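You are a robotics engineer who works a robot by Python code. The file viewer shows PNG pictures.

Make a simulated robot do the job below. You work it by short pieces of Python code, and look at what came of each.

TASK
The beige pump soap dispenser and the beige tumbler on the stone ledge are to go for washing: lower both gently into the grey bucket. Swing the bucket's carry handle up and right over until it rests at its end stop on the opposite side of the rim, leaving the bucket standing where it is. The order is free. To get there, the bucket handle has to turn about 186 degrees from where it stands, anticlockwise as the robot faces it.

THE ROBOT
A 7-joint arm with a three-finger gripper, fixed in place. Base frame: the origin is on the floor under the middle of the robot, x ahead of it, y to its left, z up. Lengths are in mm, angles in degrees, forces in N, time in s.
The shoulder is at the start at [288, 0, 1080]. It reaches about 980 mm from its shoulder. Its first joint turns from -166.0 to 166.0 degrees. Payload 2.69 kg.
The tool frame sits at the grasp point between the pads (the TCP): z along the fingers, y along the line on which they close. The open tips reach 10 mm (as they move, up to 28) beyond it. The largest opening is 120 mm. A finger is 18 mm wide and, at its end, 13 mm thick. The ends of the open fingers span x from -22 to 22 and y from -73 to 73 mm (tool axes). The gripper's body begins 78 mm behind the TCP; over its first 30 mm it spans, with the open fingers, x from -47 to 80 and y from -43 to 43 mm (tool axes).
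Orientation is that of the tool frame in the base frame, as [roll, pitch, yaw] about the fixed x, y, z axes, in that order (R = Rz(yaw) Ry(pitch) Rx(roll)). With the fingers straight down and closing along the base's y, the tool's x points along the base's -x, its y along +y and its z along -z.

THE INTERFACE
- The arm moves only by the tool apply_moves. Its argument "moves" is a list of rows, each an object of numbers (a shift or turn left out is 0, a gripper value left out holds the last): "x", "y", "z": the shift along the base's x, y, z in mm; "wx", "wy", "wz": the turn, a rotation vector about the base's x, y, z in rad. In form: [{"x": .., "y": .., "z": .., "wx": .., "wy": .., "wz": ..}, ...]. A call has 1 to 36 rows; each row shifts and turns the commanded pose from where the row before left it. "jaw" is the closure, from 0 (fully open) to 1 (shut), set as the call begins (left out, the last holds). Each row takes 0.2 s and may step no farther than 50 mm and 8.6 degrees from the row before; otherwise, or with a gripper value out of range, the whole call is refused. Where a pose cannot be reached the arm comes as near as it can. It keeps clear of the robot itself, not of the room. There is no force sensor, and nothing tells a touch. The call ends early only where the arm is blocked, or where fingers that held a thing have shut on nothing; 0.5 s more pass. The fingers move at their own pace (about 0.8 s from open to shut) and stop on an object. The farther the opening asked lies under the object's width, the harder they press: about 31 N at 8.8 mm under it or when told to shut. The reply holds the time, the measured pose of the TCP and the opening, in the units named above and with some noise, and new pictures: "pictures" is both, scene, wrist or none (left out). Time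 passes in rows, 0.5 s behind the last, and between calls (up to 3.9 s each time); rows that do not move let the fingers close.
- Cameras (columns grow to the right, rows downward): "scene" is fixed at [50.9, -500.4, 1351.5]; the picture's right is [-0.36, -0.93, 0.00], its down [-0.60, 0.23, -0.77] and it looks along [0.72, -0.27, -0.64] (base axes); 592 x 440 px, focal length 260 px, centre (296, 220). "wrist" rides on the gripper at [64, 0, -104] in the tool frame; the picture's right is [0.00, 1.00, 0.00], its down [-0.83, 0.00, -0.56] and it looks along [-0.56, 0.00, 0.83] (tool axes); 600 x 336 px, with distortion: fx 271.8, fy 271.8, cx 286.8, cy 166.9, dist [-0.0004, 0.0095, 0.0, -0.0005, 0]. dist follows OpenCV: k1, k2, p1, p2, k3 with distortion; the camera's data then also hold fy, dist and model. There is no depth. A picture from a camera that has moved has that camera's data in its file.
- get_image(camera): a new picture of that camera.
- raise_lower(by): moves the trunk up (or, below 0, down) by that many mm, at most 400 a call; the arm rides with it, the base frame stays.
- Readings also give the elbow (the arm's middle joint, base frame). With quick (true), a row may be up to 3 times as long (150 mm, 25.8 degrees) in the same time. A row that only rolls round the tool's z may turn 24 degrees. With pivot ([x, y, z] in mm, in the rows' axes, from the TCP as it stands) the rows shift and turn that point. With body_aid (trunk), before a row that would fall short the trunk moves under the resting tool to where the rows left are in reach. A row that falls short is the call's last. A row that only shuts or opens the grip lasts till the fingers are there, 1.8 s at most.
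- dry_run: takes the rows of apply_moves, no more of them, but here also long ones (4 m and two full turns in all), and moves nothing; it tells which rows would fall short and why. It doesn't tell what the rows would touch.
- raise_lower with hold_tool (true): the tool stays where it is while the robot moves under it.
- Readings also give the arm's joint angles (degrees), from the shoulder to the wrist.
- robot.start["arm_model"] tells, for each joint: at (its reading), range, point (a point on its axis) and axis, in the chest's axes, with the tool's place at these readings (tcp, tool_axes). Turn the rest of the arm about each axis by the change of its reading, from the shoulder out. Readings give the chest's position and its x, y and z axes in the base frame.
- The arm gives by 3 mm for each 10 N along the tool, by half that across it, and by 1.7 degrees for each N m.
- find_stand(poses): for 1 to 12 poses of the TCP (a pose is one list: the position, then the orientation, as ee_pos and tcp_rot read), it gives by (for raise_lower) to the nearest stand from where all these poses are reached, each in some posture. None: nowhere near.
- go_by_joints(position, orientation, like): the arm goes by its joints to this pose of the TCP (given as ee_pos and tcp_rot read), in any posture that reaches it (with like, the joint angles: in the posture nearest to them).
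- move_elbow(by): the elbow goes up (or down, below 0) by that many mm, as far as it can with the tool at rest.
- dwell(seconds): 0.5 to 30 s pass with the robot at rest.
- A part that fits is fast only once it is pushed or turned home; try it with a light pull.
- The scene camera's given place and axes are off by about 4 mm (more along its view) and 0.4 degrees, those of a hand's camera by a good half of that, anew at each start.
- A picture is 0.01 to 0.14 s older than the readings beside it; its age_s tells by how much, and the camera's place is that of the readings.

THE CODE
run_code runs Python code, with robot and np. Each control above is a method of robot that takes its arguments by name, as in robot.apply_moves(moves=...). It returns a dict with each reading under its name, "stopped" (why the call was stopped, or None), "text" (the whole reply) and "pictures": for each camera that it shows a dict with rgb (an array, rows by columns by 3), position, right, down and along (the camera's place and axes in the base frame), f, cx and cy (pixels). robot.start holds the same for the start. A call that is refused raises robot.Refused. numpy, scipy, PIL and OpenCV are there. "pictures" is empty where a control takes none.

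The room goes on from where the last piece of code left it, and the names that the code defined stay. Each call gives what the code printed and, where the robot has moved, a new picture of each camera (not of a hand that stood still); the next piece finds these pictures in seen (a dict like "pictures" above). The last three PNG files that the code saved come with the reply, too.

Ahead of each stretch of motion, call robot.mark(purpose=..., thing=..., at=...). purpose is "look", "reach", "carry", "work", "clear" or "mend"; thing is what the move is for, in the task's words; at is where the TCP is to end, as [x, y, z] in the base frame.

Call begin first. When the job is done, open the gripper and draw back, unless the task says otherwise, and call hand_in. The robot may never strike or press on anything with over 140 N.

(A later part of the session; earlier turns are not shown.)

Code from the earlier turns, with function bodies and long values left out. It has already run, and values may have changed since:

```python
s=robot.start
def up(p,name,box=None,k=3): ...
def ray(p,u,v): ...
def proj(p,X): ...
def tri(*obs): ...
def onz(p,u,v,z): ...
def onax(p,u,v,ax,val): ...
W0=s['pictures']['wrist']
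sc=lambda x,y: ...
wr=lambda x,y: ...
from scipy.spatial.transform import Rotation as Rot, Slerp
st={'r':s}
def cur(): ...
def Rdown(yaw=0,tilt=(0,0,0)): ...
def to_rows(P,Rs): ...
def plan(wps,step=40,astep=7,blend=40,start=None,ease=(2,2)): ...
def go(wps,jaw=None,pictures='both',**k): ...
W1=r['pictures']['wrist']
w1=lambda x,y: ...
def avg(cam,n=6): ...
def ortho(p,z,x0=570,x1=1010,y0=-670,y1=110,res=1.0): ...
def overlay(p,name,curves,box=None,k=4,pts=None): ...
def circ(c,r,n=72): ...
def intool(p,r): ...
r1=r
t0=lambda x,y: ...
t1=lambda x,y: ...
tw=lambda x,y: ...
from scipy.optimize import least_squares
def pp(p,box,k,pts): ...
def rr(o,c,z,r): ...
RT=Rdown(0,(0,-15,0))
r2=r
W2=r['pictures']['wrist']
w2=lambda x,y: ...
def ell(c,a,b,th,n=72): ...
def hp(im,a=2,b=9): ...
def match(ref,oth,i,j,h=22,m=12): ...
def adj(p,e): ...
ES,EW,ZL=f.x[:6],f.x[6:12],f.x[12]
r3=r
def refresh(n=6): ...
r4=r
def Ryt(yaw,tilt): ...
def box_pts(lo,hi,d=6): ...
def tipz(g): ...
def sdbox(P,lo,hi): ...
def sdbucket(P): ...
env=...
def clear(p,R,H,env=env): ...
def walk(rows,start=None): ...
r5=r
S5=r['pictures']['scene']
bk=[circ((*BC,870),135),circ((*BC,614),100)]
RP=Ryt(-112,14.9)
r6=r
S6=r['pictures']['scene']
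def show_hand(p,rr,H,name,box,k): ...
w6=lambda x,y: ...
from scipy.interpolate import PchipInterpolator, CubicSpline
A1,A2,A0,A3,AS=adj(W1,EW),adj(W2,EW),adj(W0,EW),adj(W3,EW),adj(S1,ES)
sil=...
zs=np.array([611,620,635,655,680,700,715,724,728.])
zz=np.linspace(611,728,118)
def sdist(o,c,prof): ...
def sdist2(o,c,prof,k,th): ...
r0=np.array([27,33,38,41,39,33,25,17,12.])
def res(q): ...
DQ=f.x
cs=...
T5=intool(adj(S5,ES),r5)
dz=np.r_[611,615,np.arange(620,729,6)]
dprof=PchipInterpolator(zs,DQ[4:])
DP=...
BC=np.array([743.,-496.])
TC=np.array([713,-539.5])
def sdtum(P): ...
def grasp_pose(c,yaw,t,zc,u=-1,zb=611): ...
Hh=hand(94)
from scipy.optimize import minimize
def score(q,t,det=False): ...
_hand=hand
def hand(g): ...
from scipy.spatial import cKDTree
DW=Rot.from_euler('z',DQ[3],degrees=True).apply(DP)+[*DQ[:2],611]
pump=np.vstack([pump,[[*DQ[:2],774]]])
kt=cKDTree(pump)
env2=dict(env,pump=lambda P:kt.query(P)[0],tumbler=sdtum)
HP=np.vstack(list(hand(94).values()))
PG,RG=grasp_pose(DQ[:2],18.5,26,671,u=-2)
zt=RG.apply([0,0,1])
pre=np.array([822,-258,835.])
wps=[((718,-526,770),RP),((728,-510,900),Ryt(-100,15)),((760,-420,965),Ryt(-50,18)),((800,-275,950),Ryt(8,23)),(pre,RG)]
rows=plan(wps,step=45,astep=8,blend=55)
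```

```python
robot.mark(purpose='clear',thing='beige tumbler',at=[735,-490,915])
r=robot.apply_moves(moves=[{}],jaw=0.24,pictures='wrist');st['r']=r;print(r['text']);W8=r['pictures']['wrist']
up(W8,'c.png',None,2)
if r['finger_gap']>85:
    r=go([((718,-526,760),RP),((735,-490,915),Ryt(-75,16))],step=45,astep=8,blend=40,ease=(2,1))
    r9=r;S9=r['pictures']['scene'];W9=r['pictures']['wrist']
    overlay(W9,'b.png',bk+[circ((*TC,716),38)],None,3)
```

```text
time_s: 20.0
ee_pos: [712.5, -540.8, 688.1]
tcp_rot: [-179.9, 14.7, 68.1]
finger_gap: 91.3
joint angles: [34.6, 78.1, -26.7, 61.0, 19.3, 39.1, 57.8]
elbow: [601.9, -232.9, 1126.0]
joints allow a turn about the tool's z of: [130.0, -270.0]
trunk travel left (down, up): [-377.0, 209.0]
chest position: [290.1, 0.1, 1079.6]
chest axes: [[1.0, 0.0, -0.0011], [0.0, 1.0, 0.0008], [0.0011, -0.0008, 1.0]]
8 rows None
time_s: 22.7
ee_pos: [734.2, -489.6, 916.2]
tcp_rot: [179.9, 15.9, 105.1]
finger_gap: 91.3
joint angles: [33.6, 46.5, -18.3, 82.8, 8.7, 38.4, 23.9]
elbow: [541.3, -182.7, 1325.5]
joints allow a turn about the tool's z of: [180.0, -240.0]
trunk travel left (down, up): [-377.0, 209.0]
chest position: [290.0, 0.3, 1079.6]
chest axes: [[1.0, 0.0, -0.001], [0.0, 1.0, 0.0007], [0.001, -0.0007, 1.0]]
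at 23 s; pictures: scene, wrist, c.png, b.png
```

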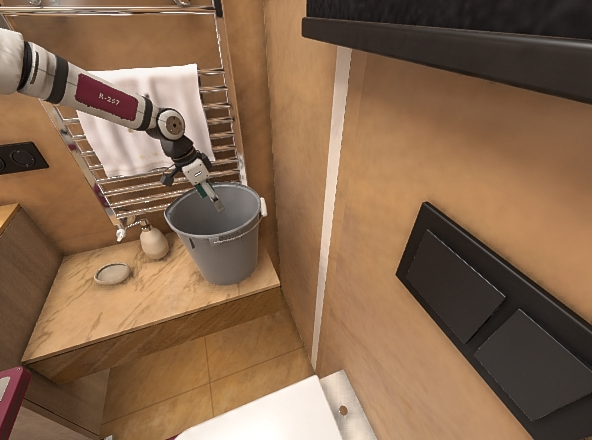

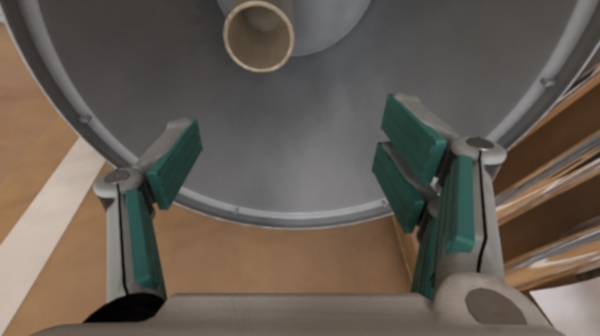

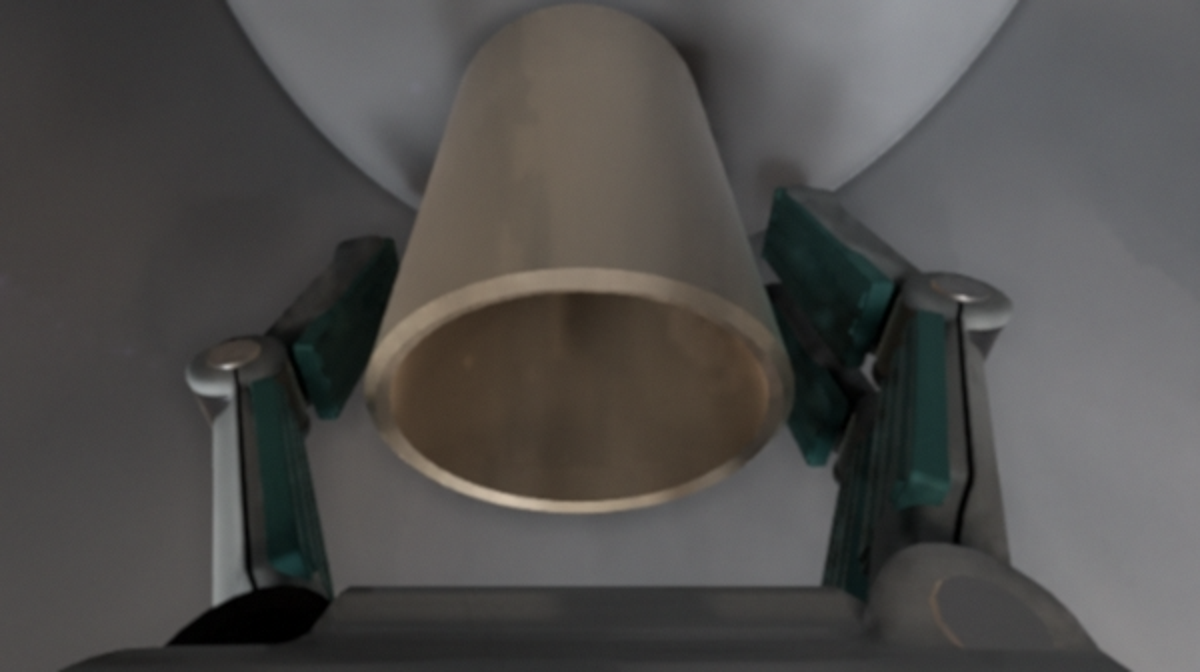

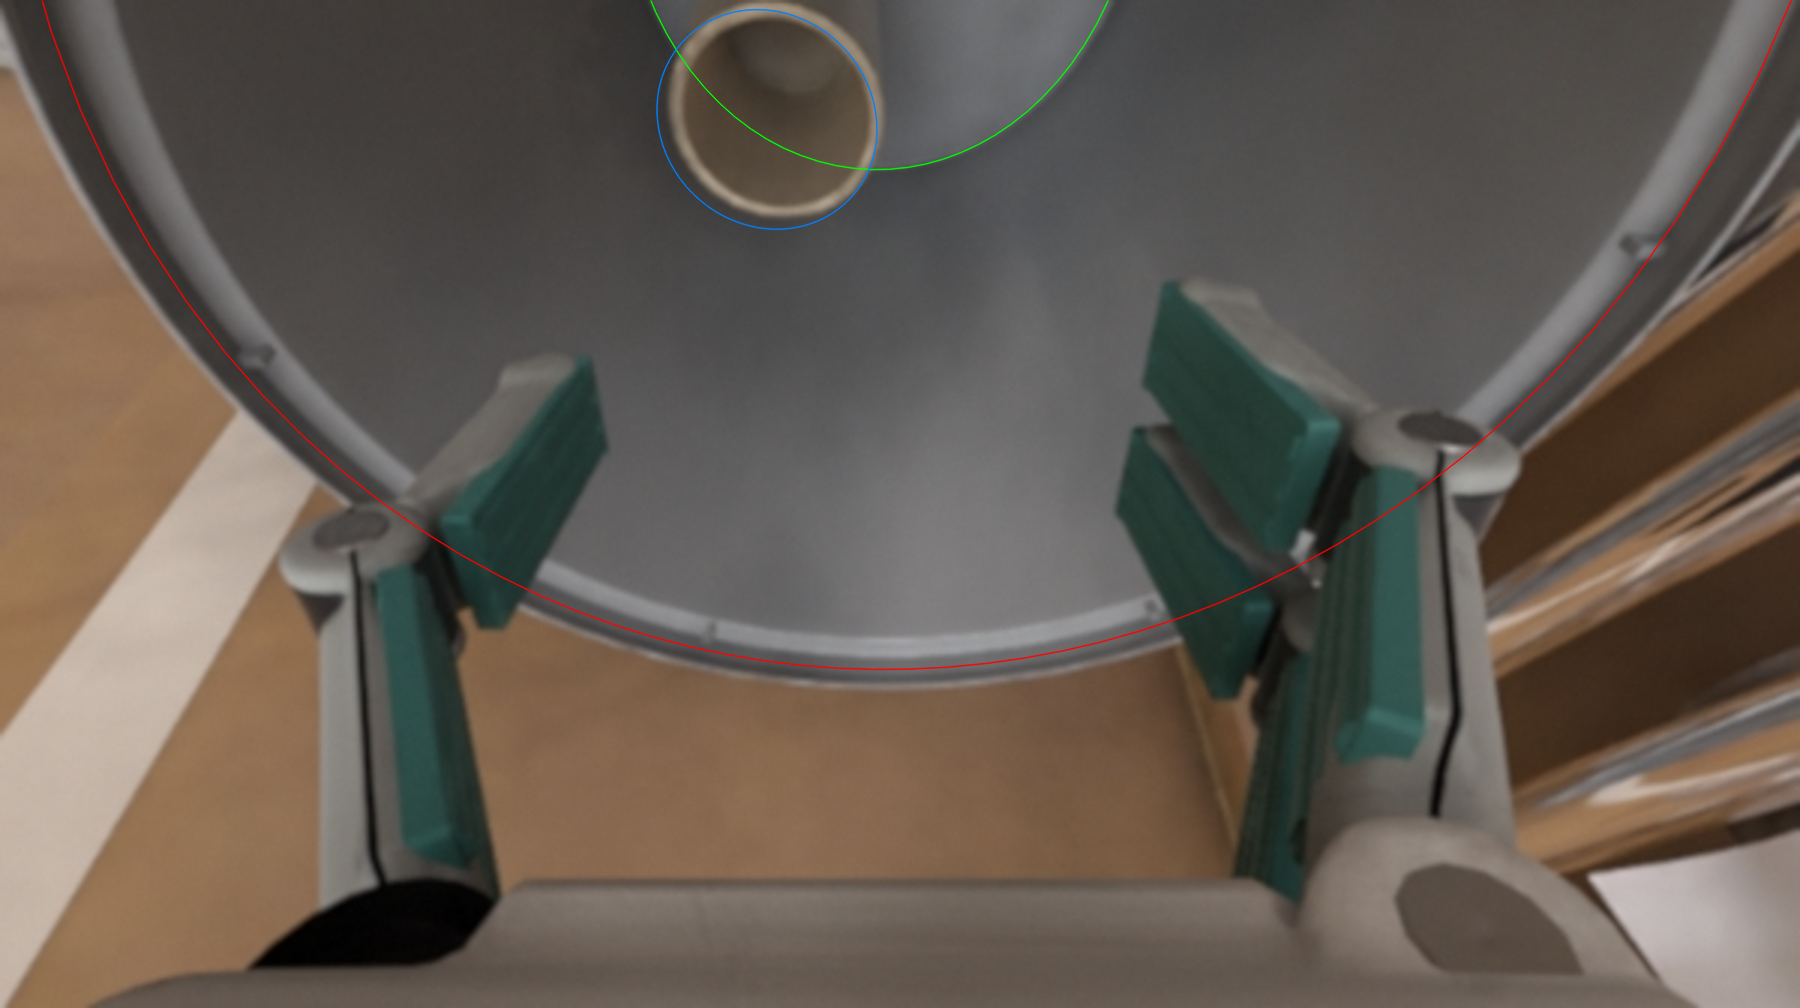

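```python
robot.mark(purpose='reach',thing='beige pump soap dispenser',at=PG.round().tolist())
pre=np.array([826,-260,822.])
wps=[((758,-420,950),Ryt(-40,19)),((798,-280,940),Ryt(8,23)),(pre,RG)]
rows=plan(wps,step=45,astep=8,blend=55,ease=(1,2))
m=min(clear(p,R,hand(98),env2)[0] for p,R in walk(rows));print(m)
assert m[0]>20
r=go(wps,jaw=0.18,step=45,astep=8,blend=55,ease=(1,2))
r10=r;S10=r['pictures']['scene'];W10=r['pictures']['wrist']
overlay(adj(W10,EW),'b.png',cs,(170,0,430,220),5);up(W10,'c.png',None,3);up(S10,'a.png',(60,110,240,290),6)
```

```text
(30.8, 'link-', 'bucket')
15 rows None
time_s: 26.2
ee_pos: [828.1, -260.0, 821.6]
tcp_rot: [179.7, 26.0, -161.7]
finger_gap: 98.5
joint angles: [54.3, 52.0, 28.8, 101.1, -2.1, 15.8, -55.0]
elbow: [498.7, -258.5, 1296.9]
joints allow a turn about the tool's z of: [280.0, -170.0]
trunk travel left (down, up): [-377.0, 209.0]
chest position: [290.0, 0.4, 1079.6]
chest axes: [[1.0, 0.0, -0.001], [0.0, 1.0, 0.0006], [0.001, -0.0006, 1.0]]
at 26 s; pictures: scene, wrist, b.png, c.png, a.png
```

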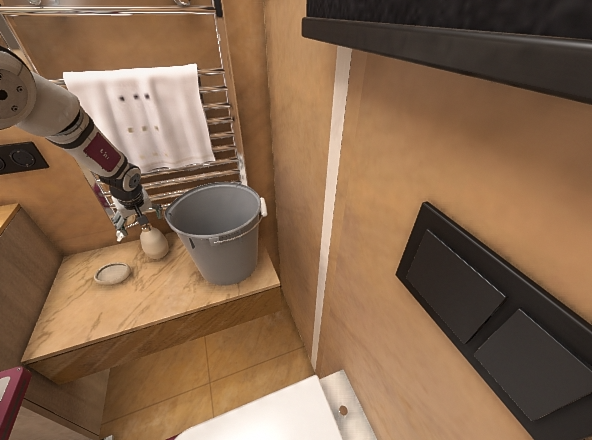

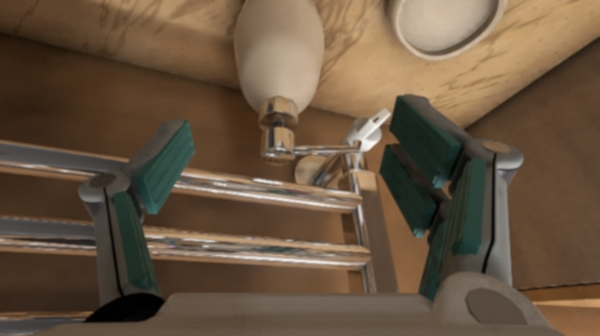

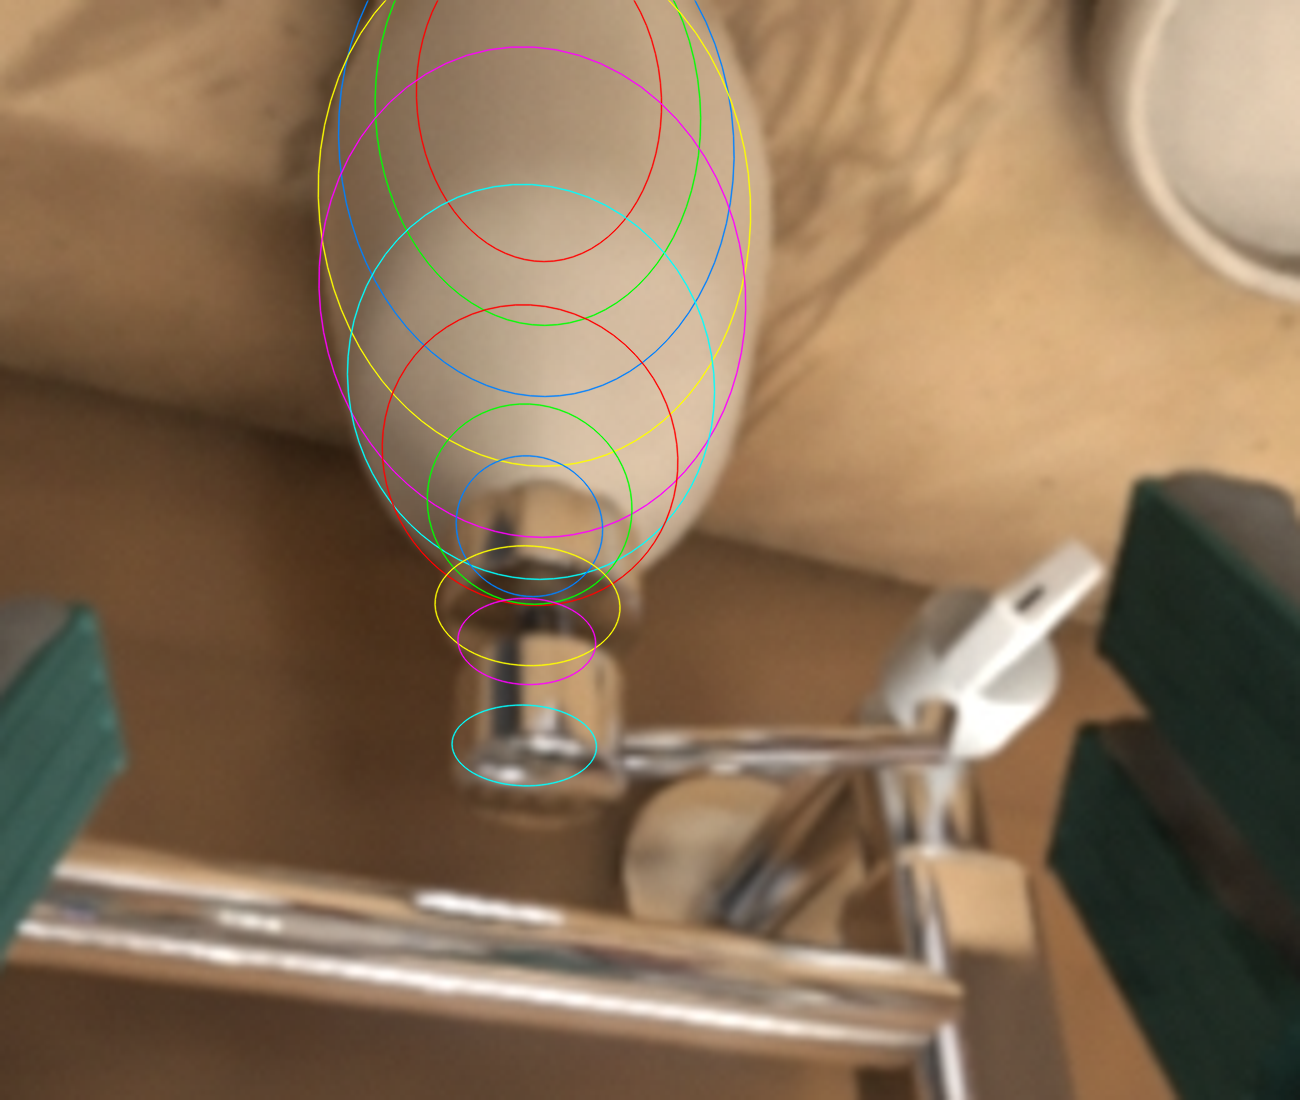

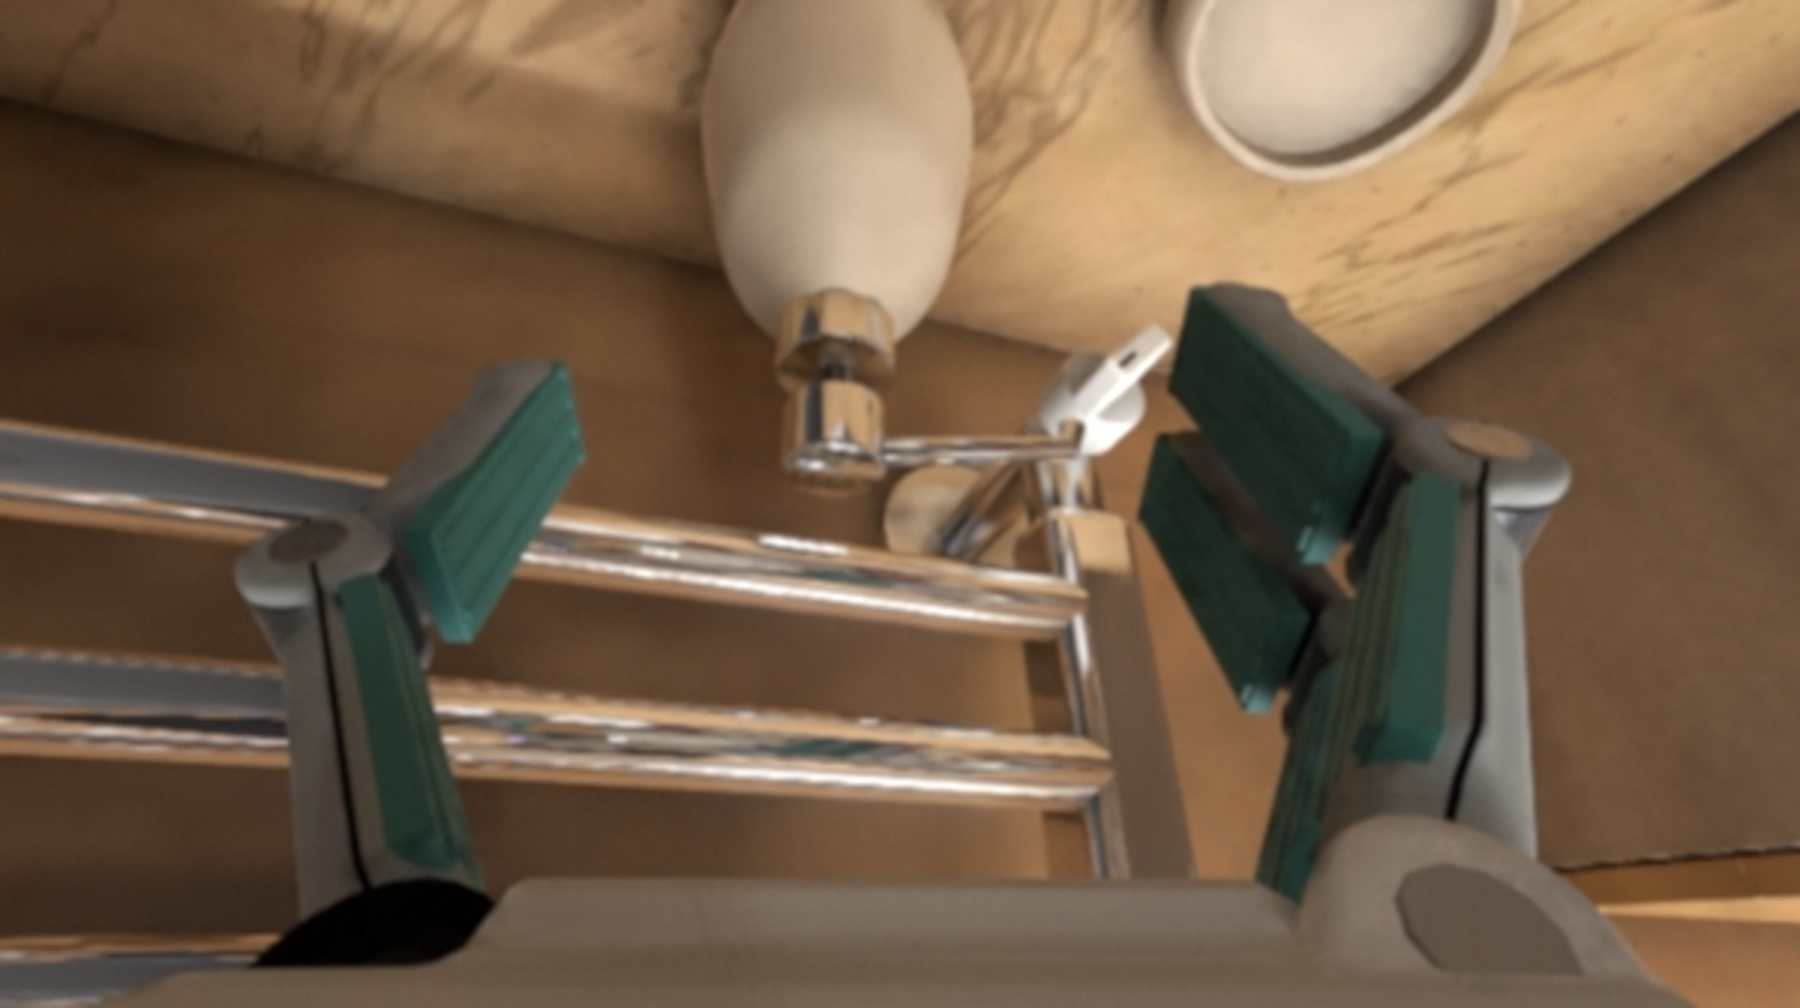

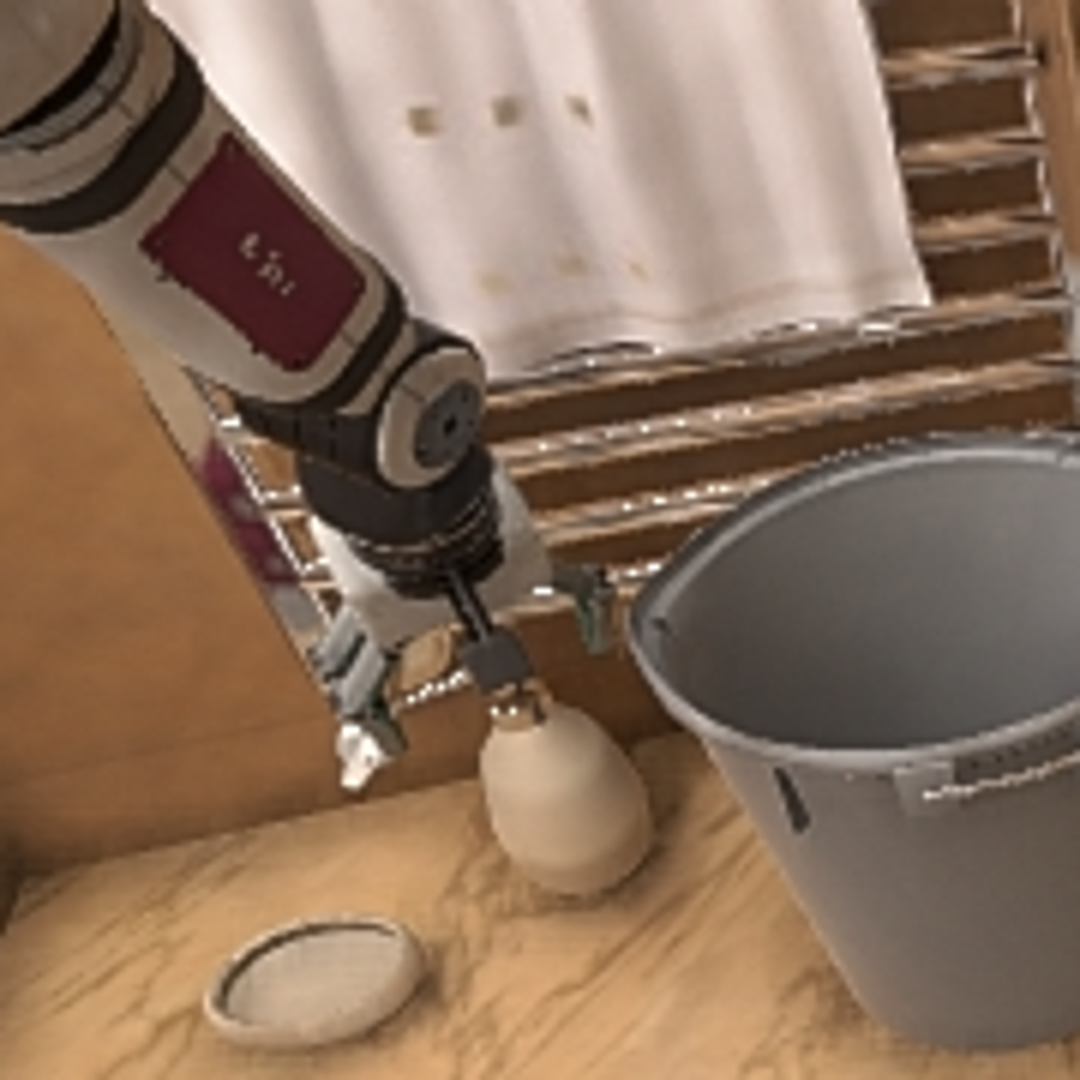

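```python
E=lambda a:Rot.from_euler('xyz',a,degrees=True)
chain=[(s['tcp_rot'],Rdown(),r1),(r1['tcp_rot'],RT,r2),(r2['tcp_rot'],RT,r3),(r3['tcp_rot'],RT,r4),(r4['tcp_rot'],Ryt(-112,14.8),r5),(r5['tcp_rot'],RP,r6),([-179.9,14.7,68.1],Ryt(-75,16),r9),(r9['tcp_rot'],RG,r10)]
Rc=E(s['tcp_rot']);offs=[np.zeros(3)]
for a,T,m in chain:
    Rc=T*E(a).inv()*Rc;offs.append((Rc.inv()*E(m['tcp_rot'])).as_rotvec())
print(np.degrees(offs).round(2));Rc=Rc*Rot.from_rotvec(np.mean(offs,0));print(Rc.as_euler('xyz',degrees=True))
st['cmd']=(np.array([827.3,-259.7,821.2]),Rc)
def meas(r=None):
    r=r or st['r'];return np.array(r['ee_pos'],float),E(r['tcp_rot'])
def cur(): return st['cmd']
def run(rows,jaw=None,pictures='both'):
    kw={} if jaw is None else {'jaw':jaw}
    end=walk(rows)[-1]
    r=robot.apply_moves(moves=rows,pictures=pictures,**kw);st['r']=r
    st['cmd']=end if not r['stopped'] else meas(r)
    print(len(rows),'rows',r['stopped']);print(r['text']);print('dev',(meas()[0]-end[0]).round(1),np.degrees((meas()[1]*end[1].inv()).as_rotvec()).round(2));r['cmd']=st['cmd'];return r
def go(wps,jaw=None,pictures='both',**k): return run(plan(wps,**k),jaw,pictures)
def fixcam(W,r,pose):
    T=intool(W,r);p,R=pose;q=dict(W);q['position']=R.apply(T['position'])+p
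    for k in['right','down','along']:q[k]=R.apply(T[k])
    return adj(q,EW)
print([intool(W,x)['position'].round(1) for W,x in((W0,s),(W1,r1),(W2,r2),(W10,r10))])
A10=fixcam(W10,r10,cur())
b10=lambda x,y:pp(A10,(170,0),5,[(x,y)])[0]
b2=lambda x,y:pp(A2,(100,0),7,[(x,y)])[0]
b1=lambda x,y:pp(A1,(280,160),12,[(x,y)])[0]
print('blade a',tri(b10(1088,555),b2(980,610)),'blade b',tri(b10(945,685),b2(818,688)))
print('nozzle bend',tri(b10(940,745),b2(668,842),b1(735,795)),'nozzle tip',tri(b10(937,705),b2(695,800)))
print('collar front',tri(b10(540,480),b1(400,652)))
print('pump top',tri(b10(537,785),b1(420,885),pp(AS,(110,205),16,[(540,228)])[0]))
print('post corner',tri(b10(905,852),b2(818,1005)),'bar end',tri(b10(950,1010),(A2,640/3,508/3)))
sil2=sil+[(b10(*a),1.3) for a in[(365,20),(335,100),(320,200),(330,310),(352,430),(390,515),(430,560),(715,20),(755,110),(771,220),(762,340),(738,450),(700,525),(655,565)]]
def res(q):
    prof=PchipInterpolator(zs,q[4:])(zz);sl=np.diff(q[4:])/np.diff(zs)
    return [w*sdist2(o,q[:2],prof,q[2],q[3]) for o,w in sil2]+list(.04*(q[4:]-r0))+list(2.0*(np.diff(np.arctan(sl))+.2))
f=least_squares(res,DQ);print(f.x.round(2),f.fun.round(1));DQ=f.x
for x in(891,894,897):print(x,onax(*b10(537,785),0,x),onax(*b10(542,600),0,x))
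cs=[ell((*DQ[:2],z),a*DQ[2],a,DQ[3]) for z,a in zip(zs,DQ[4:])]+[circ((*DQ[:2],z),a) for z,a in((746,16),(757,12.5),(777,12.5))]
overlay(A10,'b.png',cs,(170,0,430,220),5)
```

```text
[[ 0.    0.    0.  ]
 [-0.1   0.1   0.  ]
 [ 0.05  0.2   0.19]
 [ 0.15 -0.   -0.19]
 [ 0.05  0.3  -0.19]
 [ 0.03 -0.2   0.1 ]
 [ 0.1  -0.    0.  ]
 [-0.03  0.1  -0.1 ]
 [-0.24  0.1   0.08]]
[ 179.98699339   26.03332936 -161.59349614]
[array([  63.4,   -1.3, -104.8]), array([  64.2,    0.3, -103.1]), array([  64.4,   -1.5, -105.1]), array([  65.6,    0.5, -104.6])]
blade a (array([ 870. , -152.8,  726.4]), [1.1, 1.1]) blade b (array([ 877.1, -175.4,  747.3]), [6.1, 6.1])
nozzle bend (array([ 874. , -188.7,  772.6]), [2.9, 1.7, 2.1]) nozzle tip (array([ 873.9, -186.2,  764.1]), [1.6, 1.6])
collar front (array([ 887.4, -247.3,  721.6]), [0.5, 0.5])
pump top (array([ 892.8, -247.6,  778.1]), [2.6, 0.2, 2.4])
post corner (array([ 904.7, -174.8,  771.5]), [1.2, 1.2]) bar end (array([ 904.9, -171.5,  802.9]), [3.3, 3.3])
[ 891.47 -245.74    1.34   18.92   28.12   32.42   39.28   42.62   39.92
   35.11   26.97   18.45   12.73] [ 0.4 -0.4 -0.9 -0.8 -0.8 -0.2 -0.1 -0.1  0.6 -0.5 -2.  -1.6 -1.5 -0.3
  0.7 -3.8  0.8  1.4  1.   0.1  0.1  0.7  1.1  0.2 -1.4 -1.6 -1.1 -0.2
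  0.2 -0.5 -0.6 -0.2  0.7  1.  -0.3 -0.7  0.7  0.3  0.6  0.9  0.   1.4
  1.3  0.7  0.9  0.5  0.1  0.3 -0.8 -0.3  0.5  0.2  0.   0.4  0.6  0.8
  1.5  1.6 -0.2  0.  -0.   0.1  0.1  0.   0.1  0.1  0.1  0.   0.4 -0.1
 -0.1  0.1 -0.1 -0.1 -0. ]
891 [ 891.  -245.4  779. ] [ 891.  -245.3  743.4]
894 [ 894.  -244.5  777. ] [ 894.  -244.4  740.8]
897 [ 897.  -243.7  775.1] [ 897.  -243.5  738.2]
at 26 s; pictures: b.png
```

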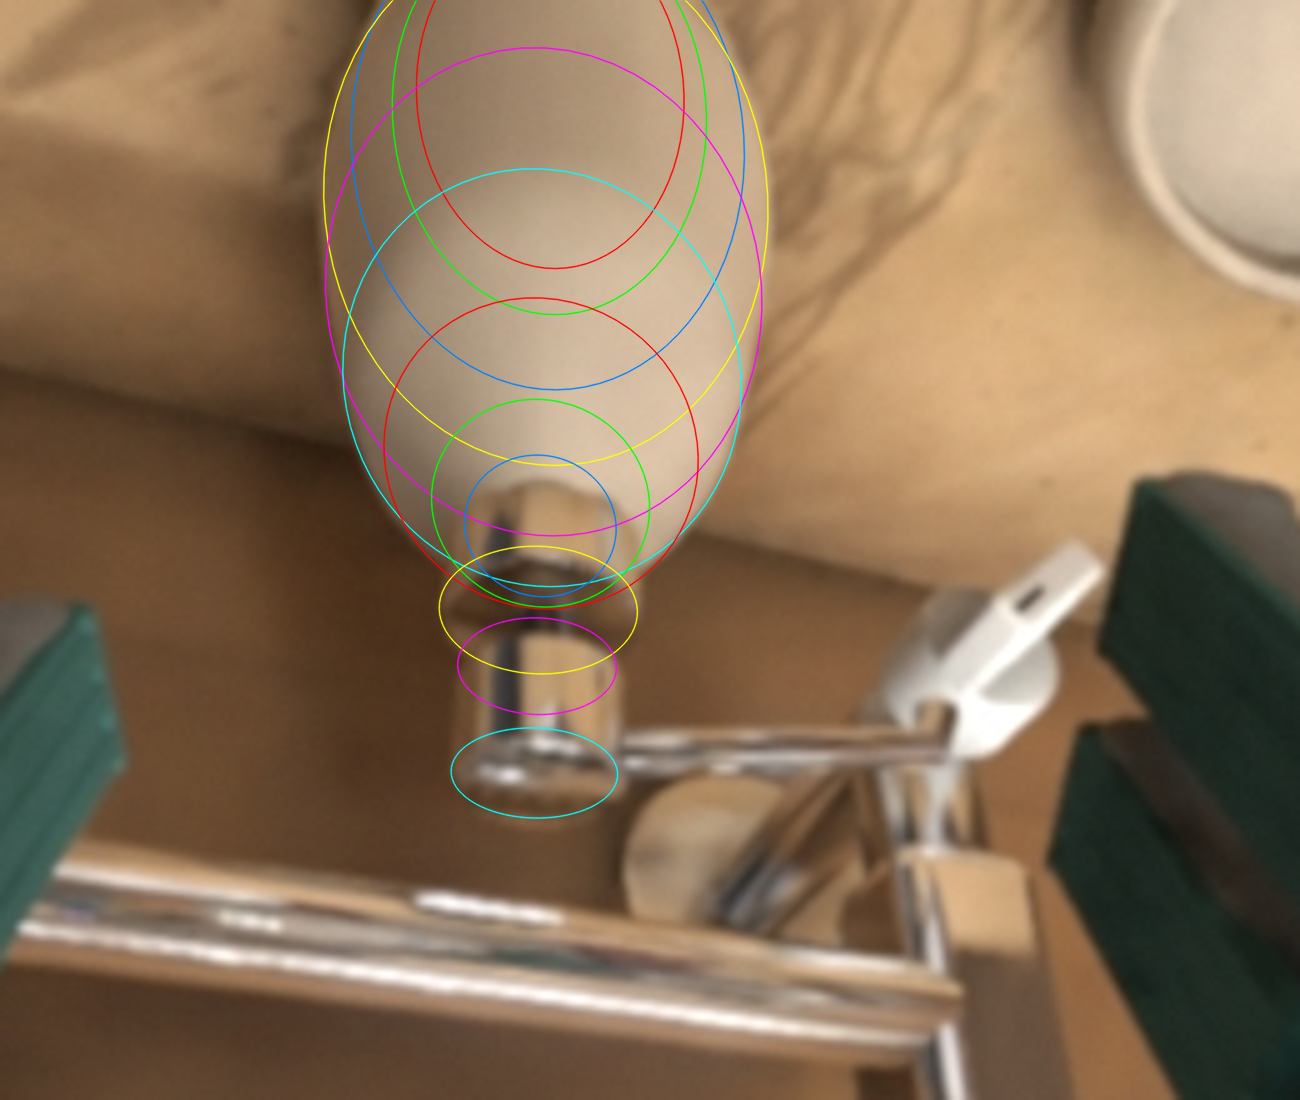

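```python
A10=adj(W10,EW)
print('blade a',tri(b10(1088,555),b2(980,610)),'blade b',tri(b10(1012,615),b2(818,688)),'knob',tri(b10(972,670),b2(935,830)))
DC=np.array([892,-247.]);dprof=PchipInterpolator(zs,DQ[4:])
DP=np.vstack([ell((0,0,z-611),float(dprof(z))*DQ[2],float(dprof(z)),0,36) for z in dz]+[circ((0,0,z-611),a,24) for z,a in((735,16),(745,16),(755,13),(765,13),(778,13),(778,6))]+[np.array([(x,y,161+h) for y in np.arange(12,66,2) for x,h in((-3,0),(3,0),(0,3),(0,-3))]+[(0,62,152)])])
DW=Rot.from_euler('z',18.5,degrees=True).apply(DP)+[*DC,611];kt=cKDTree(DW[DW[:,2]>730])
vp=np.vstack([[(x,-152+u*-22+o*.7,725+u*21+o*.7) for x in np.arange(869,892,2) for u in np.linspace(0,1,14) for o in(-3,3)],[(x,-162+15*np.cos(a),736+15*np.sin(a)) for x in np.arange(886,935,2) for a in np.linspace(0,6.28,40)]]);kv=cKDTree(vp)
env['valve']=lambda P:kv.query(P)[0]
env['bars']=lambda P:sdbox(P,(903,-610,783),(1000,-170,1800))
TC=np.array([715,-537.])
env2=dict(env,pump=lambda P:kt.query(P)[0],tumbler=sdtum)
for t in(26,28):
    for zc in(668,672,675):
        p,R=grasp_pose(DC,18.5,t,zc,u=-3)
        print(t,zc,p.round(1),clear(p,R,hand(98.5),env2)[:5])
PG,RG=grasp_pose(DC,18.5,27,672,u=-3);zt=RG.apply([0,0,1])
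for d in range(0,130,15): print(d,(PG-zt*d).round(),clear(PG-zt*d,RG,hand(98.5),env2)[:3])
```

```text
blade a (array([ 870. , -152.8,  727.1]), [0.6, 0.6]) blade b (array([ 869.4, -172.4,  746.5]), [1.0, 1.0]) knob (array([ 898. , -161.6,  737.3]), [3.5, 3.5])
26 668 [ 879.8 -251.1  688.2] [(3.6, 'body', 'pump'), (5.9, 'box', 'pump'), (13.4, 'link+', 'valve'), (14.1, 'box', 'bars'), (19.4, 'wrist', 'bucket')]
26 672 [ 879.8 -251.1  692.2] [(5.2, 'body', 'pump'), (9.1, 'box', 'pump'), (10.7, 'link+', 'valve'), (14.1, 'box', 'bars'), (17.9, 'link+', 'pump')]
26 675 [ 879.8 -251.1  695.2] [(7.7, 'body', 'pump'), (9.1, 'link+', 'valve'), (11.7, 'box', 'pump'), (14.1, 'box', 'bars'), (16.3, 'link+', 'pump')]
28 668 [ 879.1 -251.3  687.9] [(7.0, 'box', 'pump'), (7.4, 'body', 'pump'), (14.0, 'wrist', 'bucket'), (14.8, 'link+', 'valve'), (18.0, 'box', 'bars')]
28 672 [ 879.1 -251.3  691.9] [(8.0, 'body', 'pump'), (10.4, 'box', 'pump'), (12.3, 'link+', 'valve'), (15.6, 'wrist', 'bucket'), (18.0, 'box', 'bars')]
28 675 [ 879.1 -251.3  694.9] [(9.6, 'body', 'pump'), (10.9, 'link+', 'valve'), (13.1, 'box', 'pump'), (16.4, 'wrist', 'bucket'), (18.0, 'box', 'bars')]
0 [ 879. -251.  692.] [(6.5, 'body', 'pump'), (9.9, 'box', 'pump'), (11.5, 'link+', 'valve')]
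15 [ 873. -253.  705.] [(12.2, 'link+', 'valve'), (18.0, 'tip+', 'valve'), (18.1, 'link+', 'pump')]
30 [ 867. -256.  719.] [(17.9, 'tip+', 'valve'), (18.3, 'link+', 'pump'), (20.8, 'link+', 'valve')]
45 [ 860. -258.  732.] [(18.1, 'tip+', 'valve'), (19.6, 'link+', 'pump'), (22.2, 'tip+', 'pump')]
60 [ 854. -260.  746.] [(18.0, 'tip+', 'valve'), (22.0, 'tip+', 'pump'), (26.4, 'link+', 'pump')]
75 [ 847. -262.  759.] [(18.6, 'body', 'bucket'), (22.0, 'tip+', 'pump'), (24.4, 'tip+', 'valve')]
90 [ 841. -264.  772.] [(18.8, 'body', 'bucket'), (23.9, 'tip+', 'pump'), (34.1, 'tip-', 'bars')]
105 [ 834. -266.  786.] [(18.6, 'body', 'bucket'), (30.7, 'tip+', 'pump'), (34.5, 'tip-', 'bars')]
120 [ 828. -268.  799.] [(18.7, 'body', 'bucket'), (34.6, 'link-', 'bucket'), (35.7, 'cam', 'bucket')]
at 26 s; pictures: none, as the robot has not moved
```

```python
wps=[((853,-257,750),RG),(PG,RG)]
rows=plan(wps,step=26,blend=30,ease=(1,3))
print([clear(p,R,hand(98.5),env2)[0] for p,R in walk(rows)])
r=run(rows)
r11=r;S11=r['pictures']['scene'];W11=r['pictures']['wrist']
cs=[ell((*DC,z),a*DQ[2],a,DQ[3]) for z,a in zip(zs,DQ[4:])]+[circ((*DC,z),a) for z,a in((746,16),(757,12.5),(777,12.5))]
overlay(adj(W11,EW),'b.png',cs,None,3);up(S11,'a.png',(60,130,240,290),6)
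```

```text
[(32.7, 'body', 'bucket'), (24.6, 'tip+', 'pump'), (18.1, 'tip+', 'pump'), (14.2, 'tip+', 'valve'), (16.0, 'tip+', 'valve'), (12.1, 'link+', 'valve'), (10.5, 'link+', 'valve'), (6.5, 'body', 'pump')]
8 rows None
time_s: 28.1
ee_pos: [880.3, -250.9, 690.3]
tcp_rot: [-180.0, 26.6, -161.5]
finger_gap: 98.5
joint angles: [46.6, 70.4, 24.9, 86.5, -4.3, 10.4, -55.2]
elbow: [562.4, -267.0, 1177.3]
joints allow a turn about the tool's z of: [290.0, -170.0]
trunk travel left (down, up): [-377.0, 209.0]
chest position: [290.1, 0.4, 1079.6]
chest axes: [[1.0, 0.0, -0.0011], [0.0, 1.0, 0.0006], [0.0011, -0.0006, 1.0]]
dev [ 0.8  0.3 -1.7] [-0.13  0.38 -0.  ]
at 28 s; pictures: scene, wrist, b.png, a.png
```

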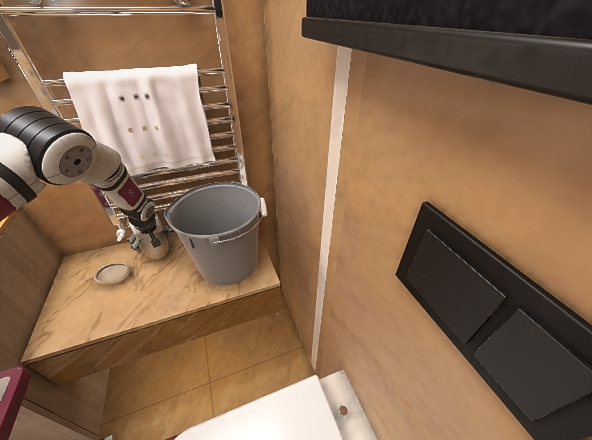

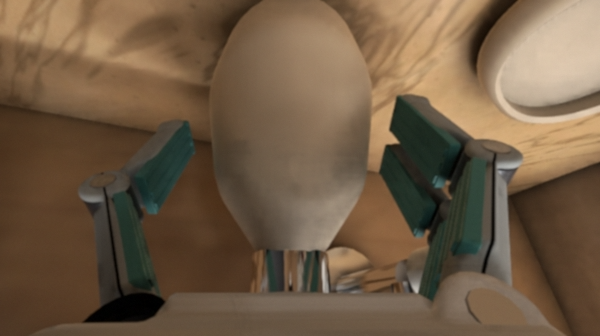

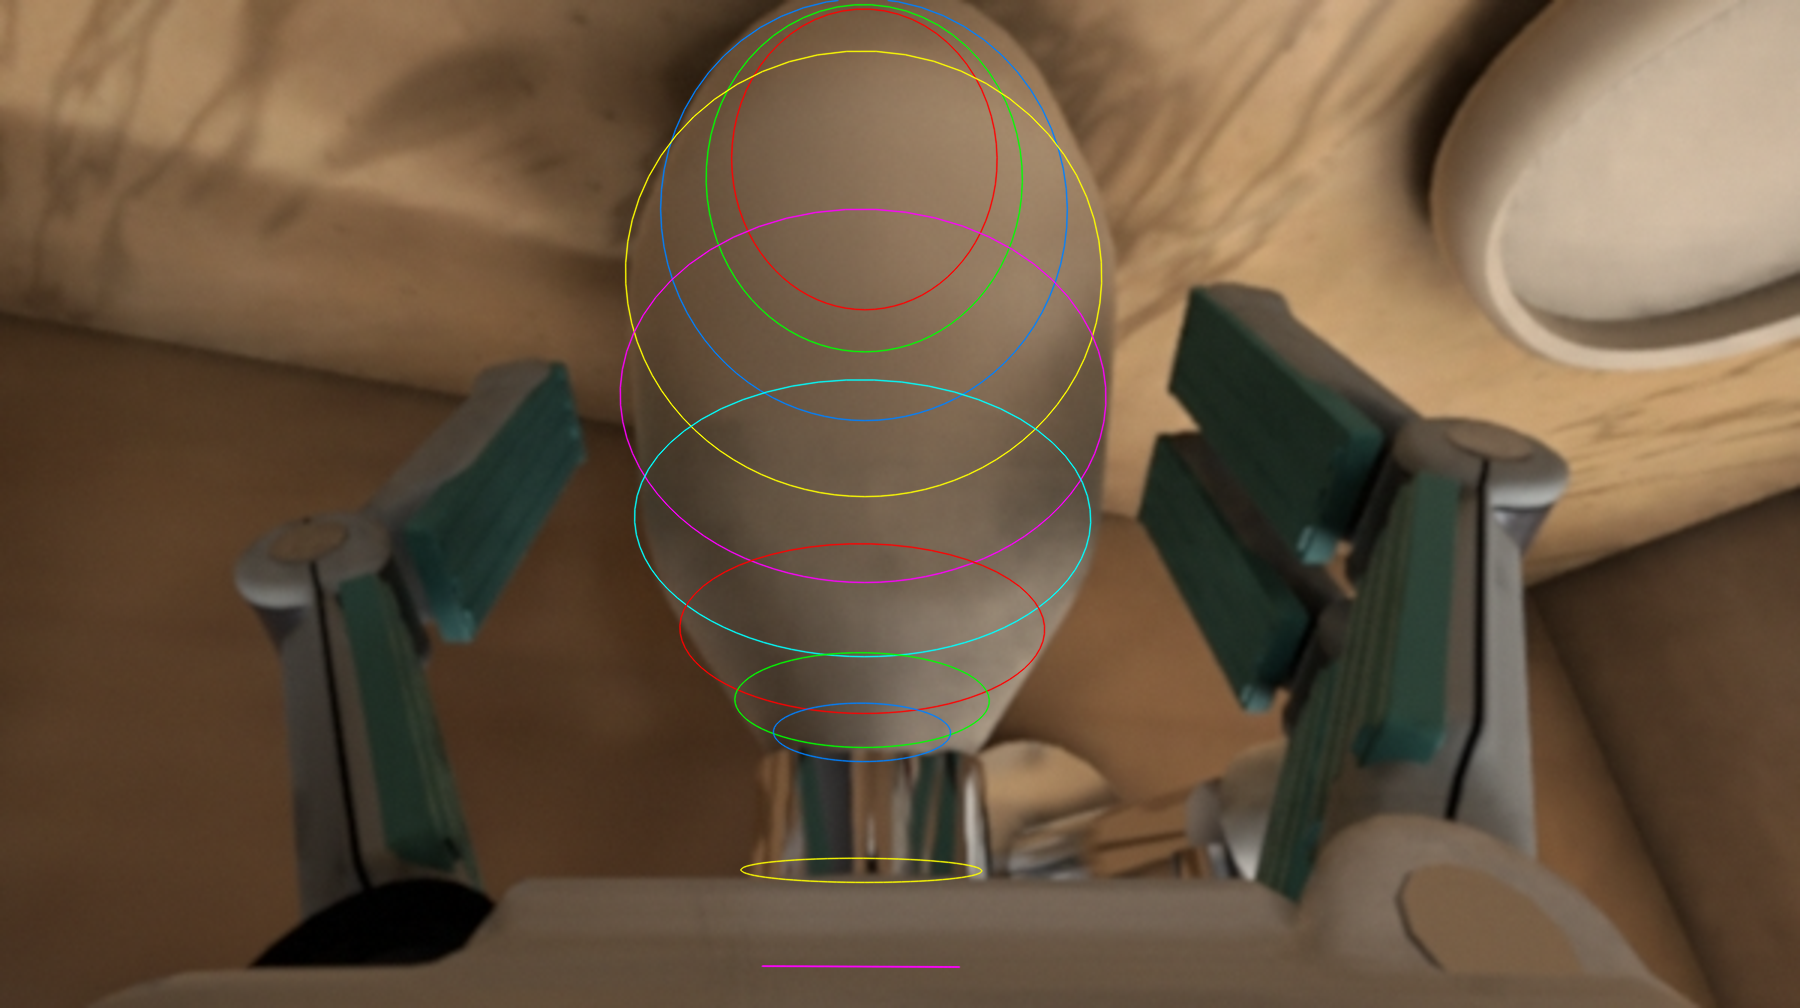

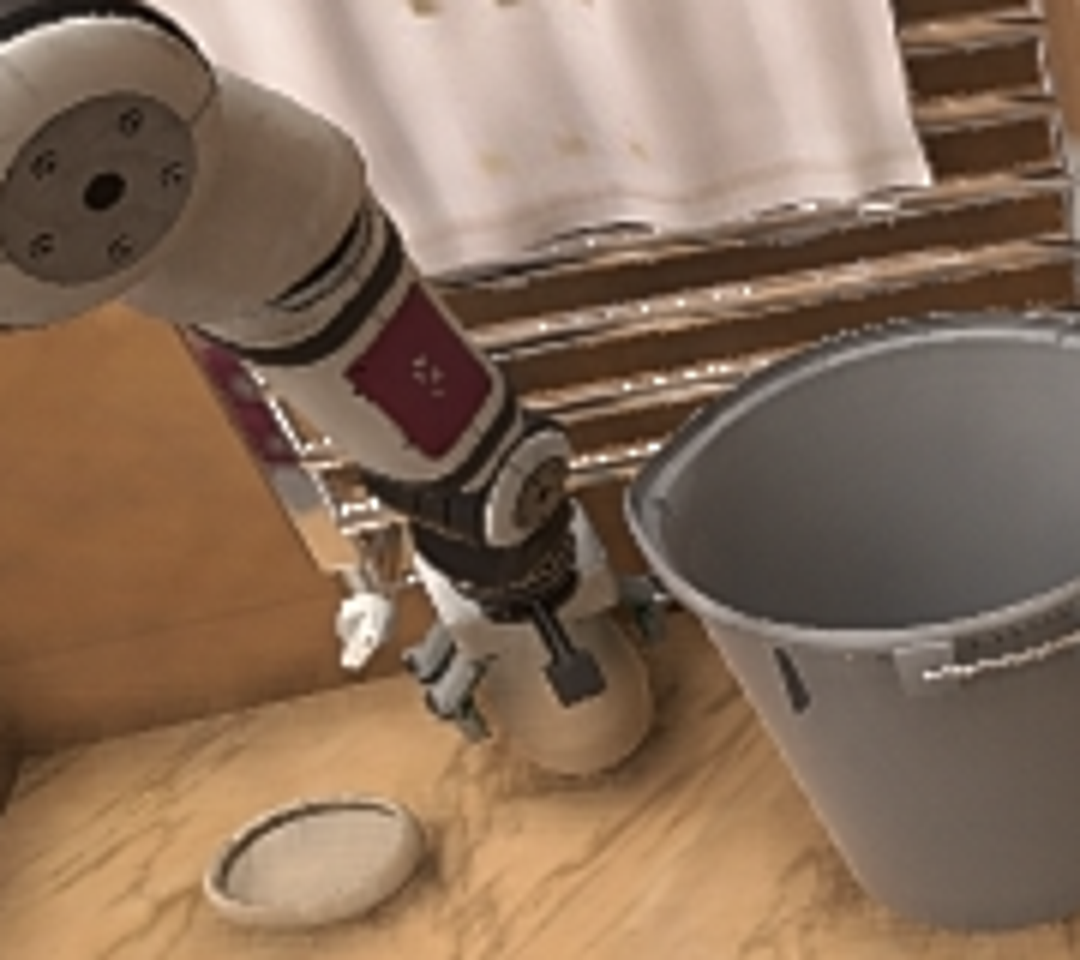

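```python
r=run([{}],jaw=0.47,pictures='wrist');W12=r['pictures']['wrist'];r12=r
PGd,RGd=cur()
OBJ=RGd.inv().apply(DW-PGd)
Hd=hand(80);Hd['obj']=OBJ
wps=[(PGd+[-5,-1,12],RG),(PGd+[-34,-4,50],RG)]
rows=plan(wps,step=20,blend=10,ease=(2,1))
print([clear(p,R,Hd,env)[0] for p,R in walk(rows)])
if 72<r['finger_gap']<87:
    robot.mark(purpose='carry',thing='beige pump soap dispenser',at=[761,-469,696])
    r=run(rows);r13=r;W13=r['pictures']['wrist'];S13=r['pictures']['scene']
    up(W13,'c.png',None,2);up(S13,'a.png',(60,130,240,290),6)
up(W12,'b.png',None,2)
```

```text
1 rows None
time_s: 28.9
ee_pos: [879.4, -250.0, 691.8]
tcp_rot: [179.6, 26.9, -161.8]
finger_gap: 79.4
joint angles: [47.2, 70.6, 25.5, 86.4, -4.3, 10.7, -55.5]
elbow: [560.8, -270.9, 1178.8]
joints allow a turn about the tool's z of: [290.0, -170.0]
trunk travel left (down, up): [-377.0, 209.0]
chest position: [290.1, 0.4, 1079.6]
chest axes: [[1.0, 0.0, -0.001], [0.0, 1.0, 0.0006], [0.001, -0.0006, 1.0]]
dev [-0.1  1.2 -0.2] [ 0.31  0.21 -0.12]
[(0.2, 'obj', 'bars'), (5.7, 'obj', 'bars'), (15.8, 'obj', 'bars'), (21.9, 'obj', 'bars'), (20.1, 'obj', 'bars')]
5 rows None
time_s: 30.4
ee_pos: [844.6, -256.0, 742.5]
tcp_rot: [179.9, 26.9, -161.6]
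finger_gap: 79.4
joint angles: [51.7, 62.5, 27.1, 96.2, -4.4, 9.8, -55.6]
elbow: [528.5, -272.6, 1227.7]
joints allow a turn about the tool's z of: [290.0, -170.0]
trunk travel left (down, up): [-377.0, 209.0]
chest position: [290.3, 0.3, 1079.5]
chest axes: [[1.0, 0.0001, -0.0012], [-0.0001, 1.0, 0.0007], [0.0012, -0.0007, 1.0]]
dev [-0.9 -0.8  0.5] [ 0.05  0.12 -0.05]
at 30 s; pictures: scene, wrist, c.png, a.png, b.png
```

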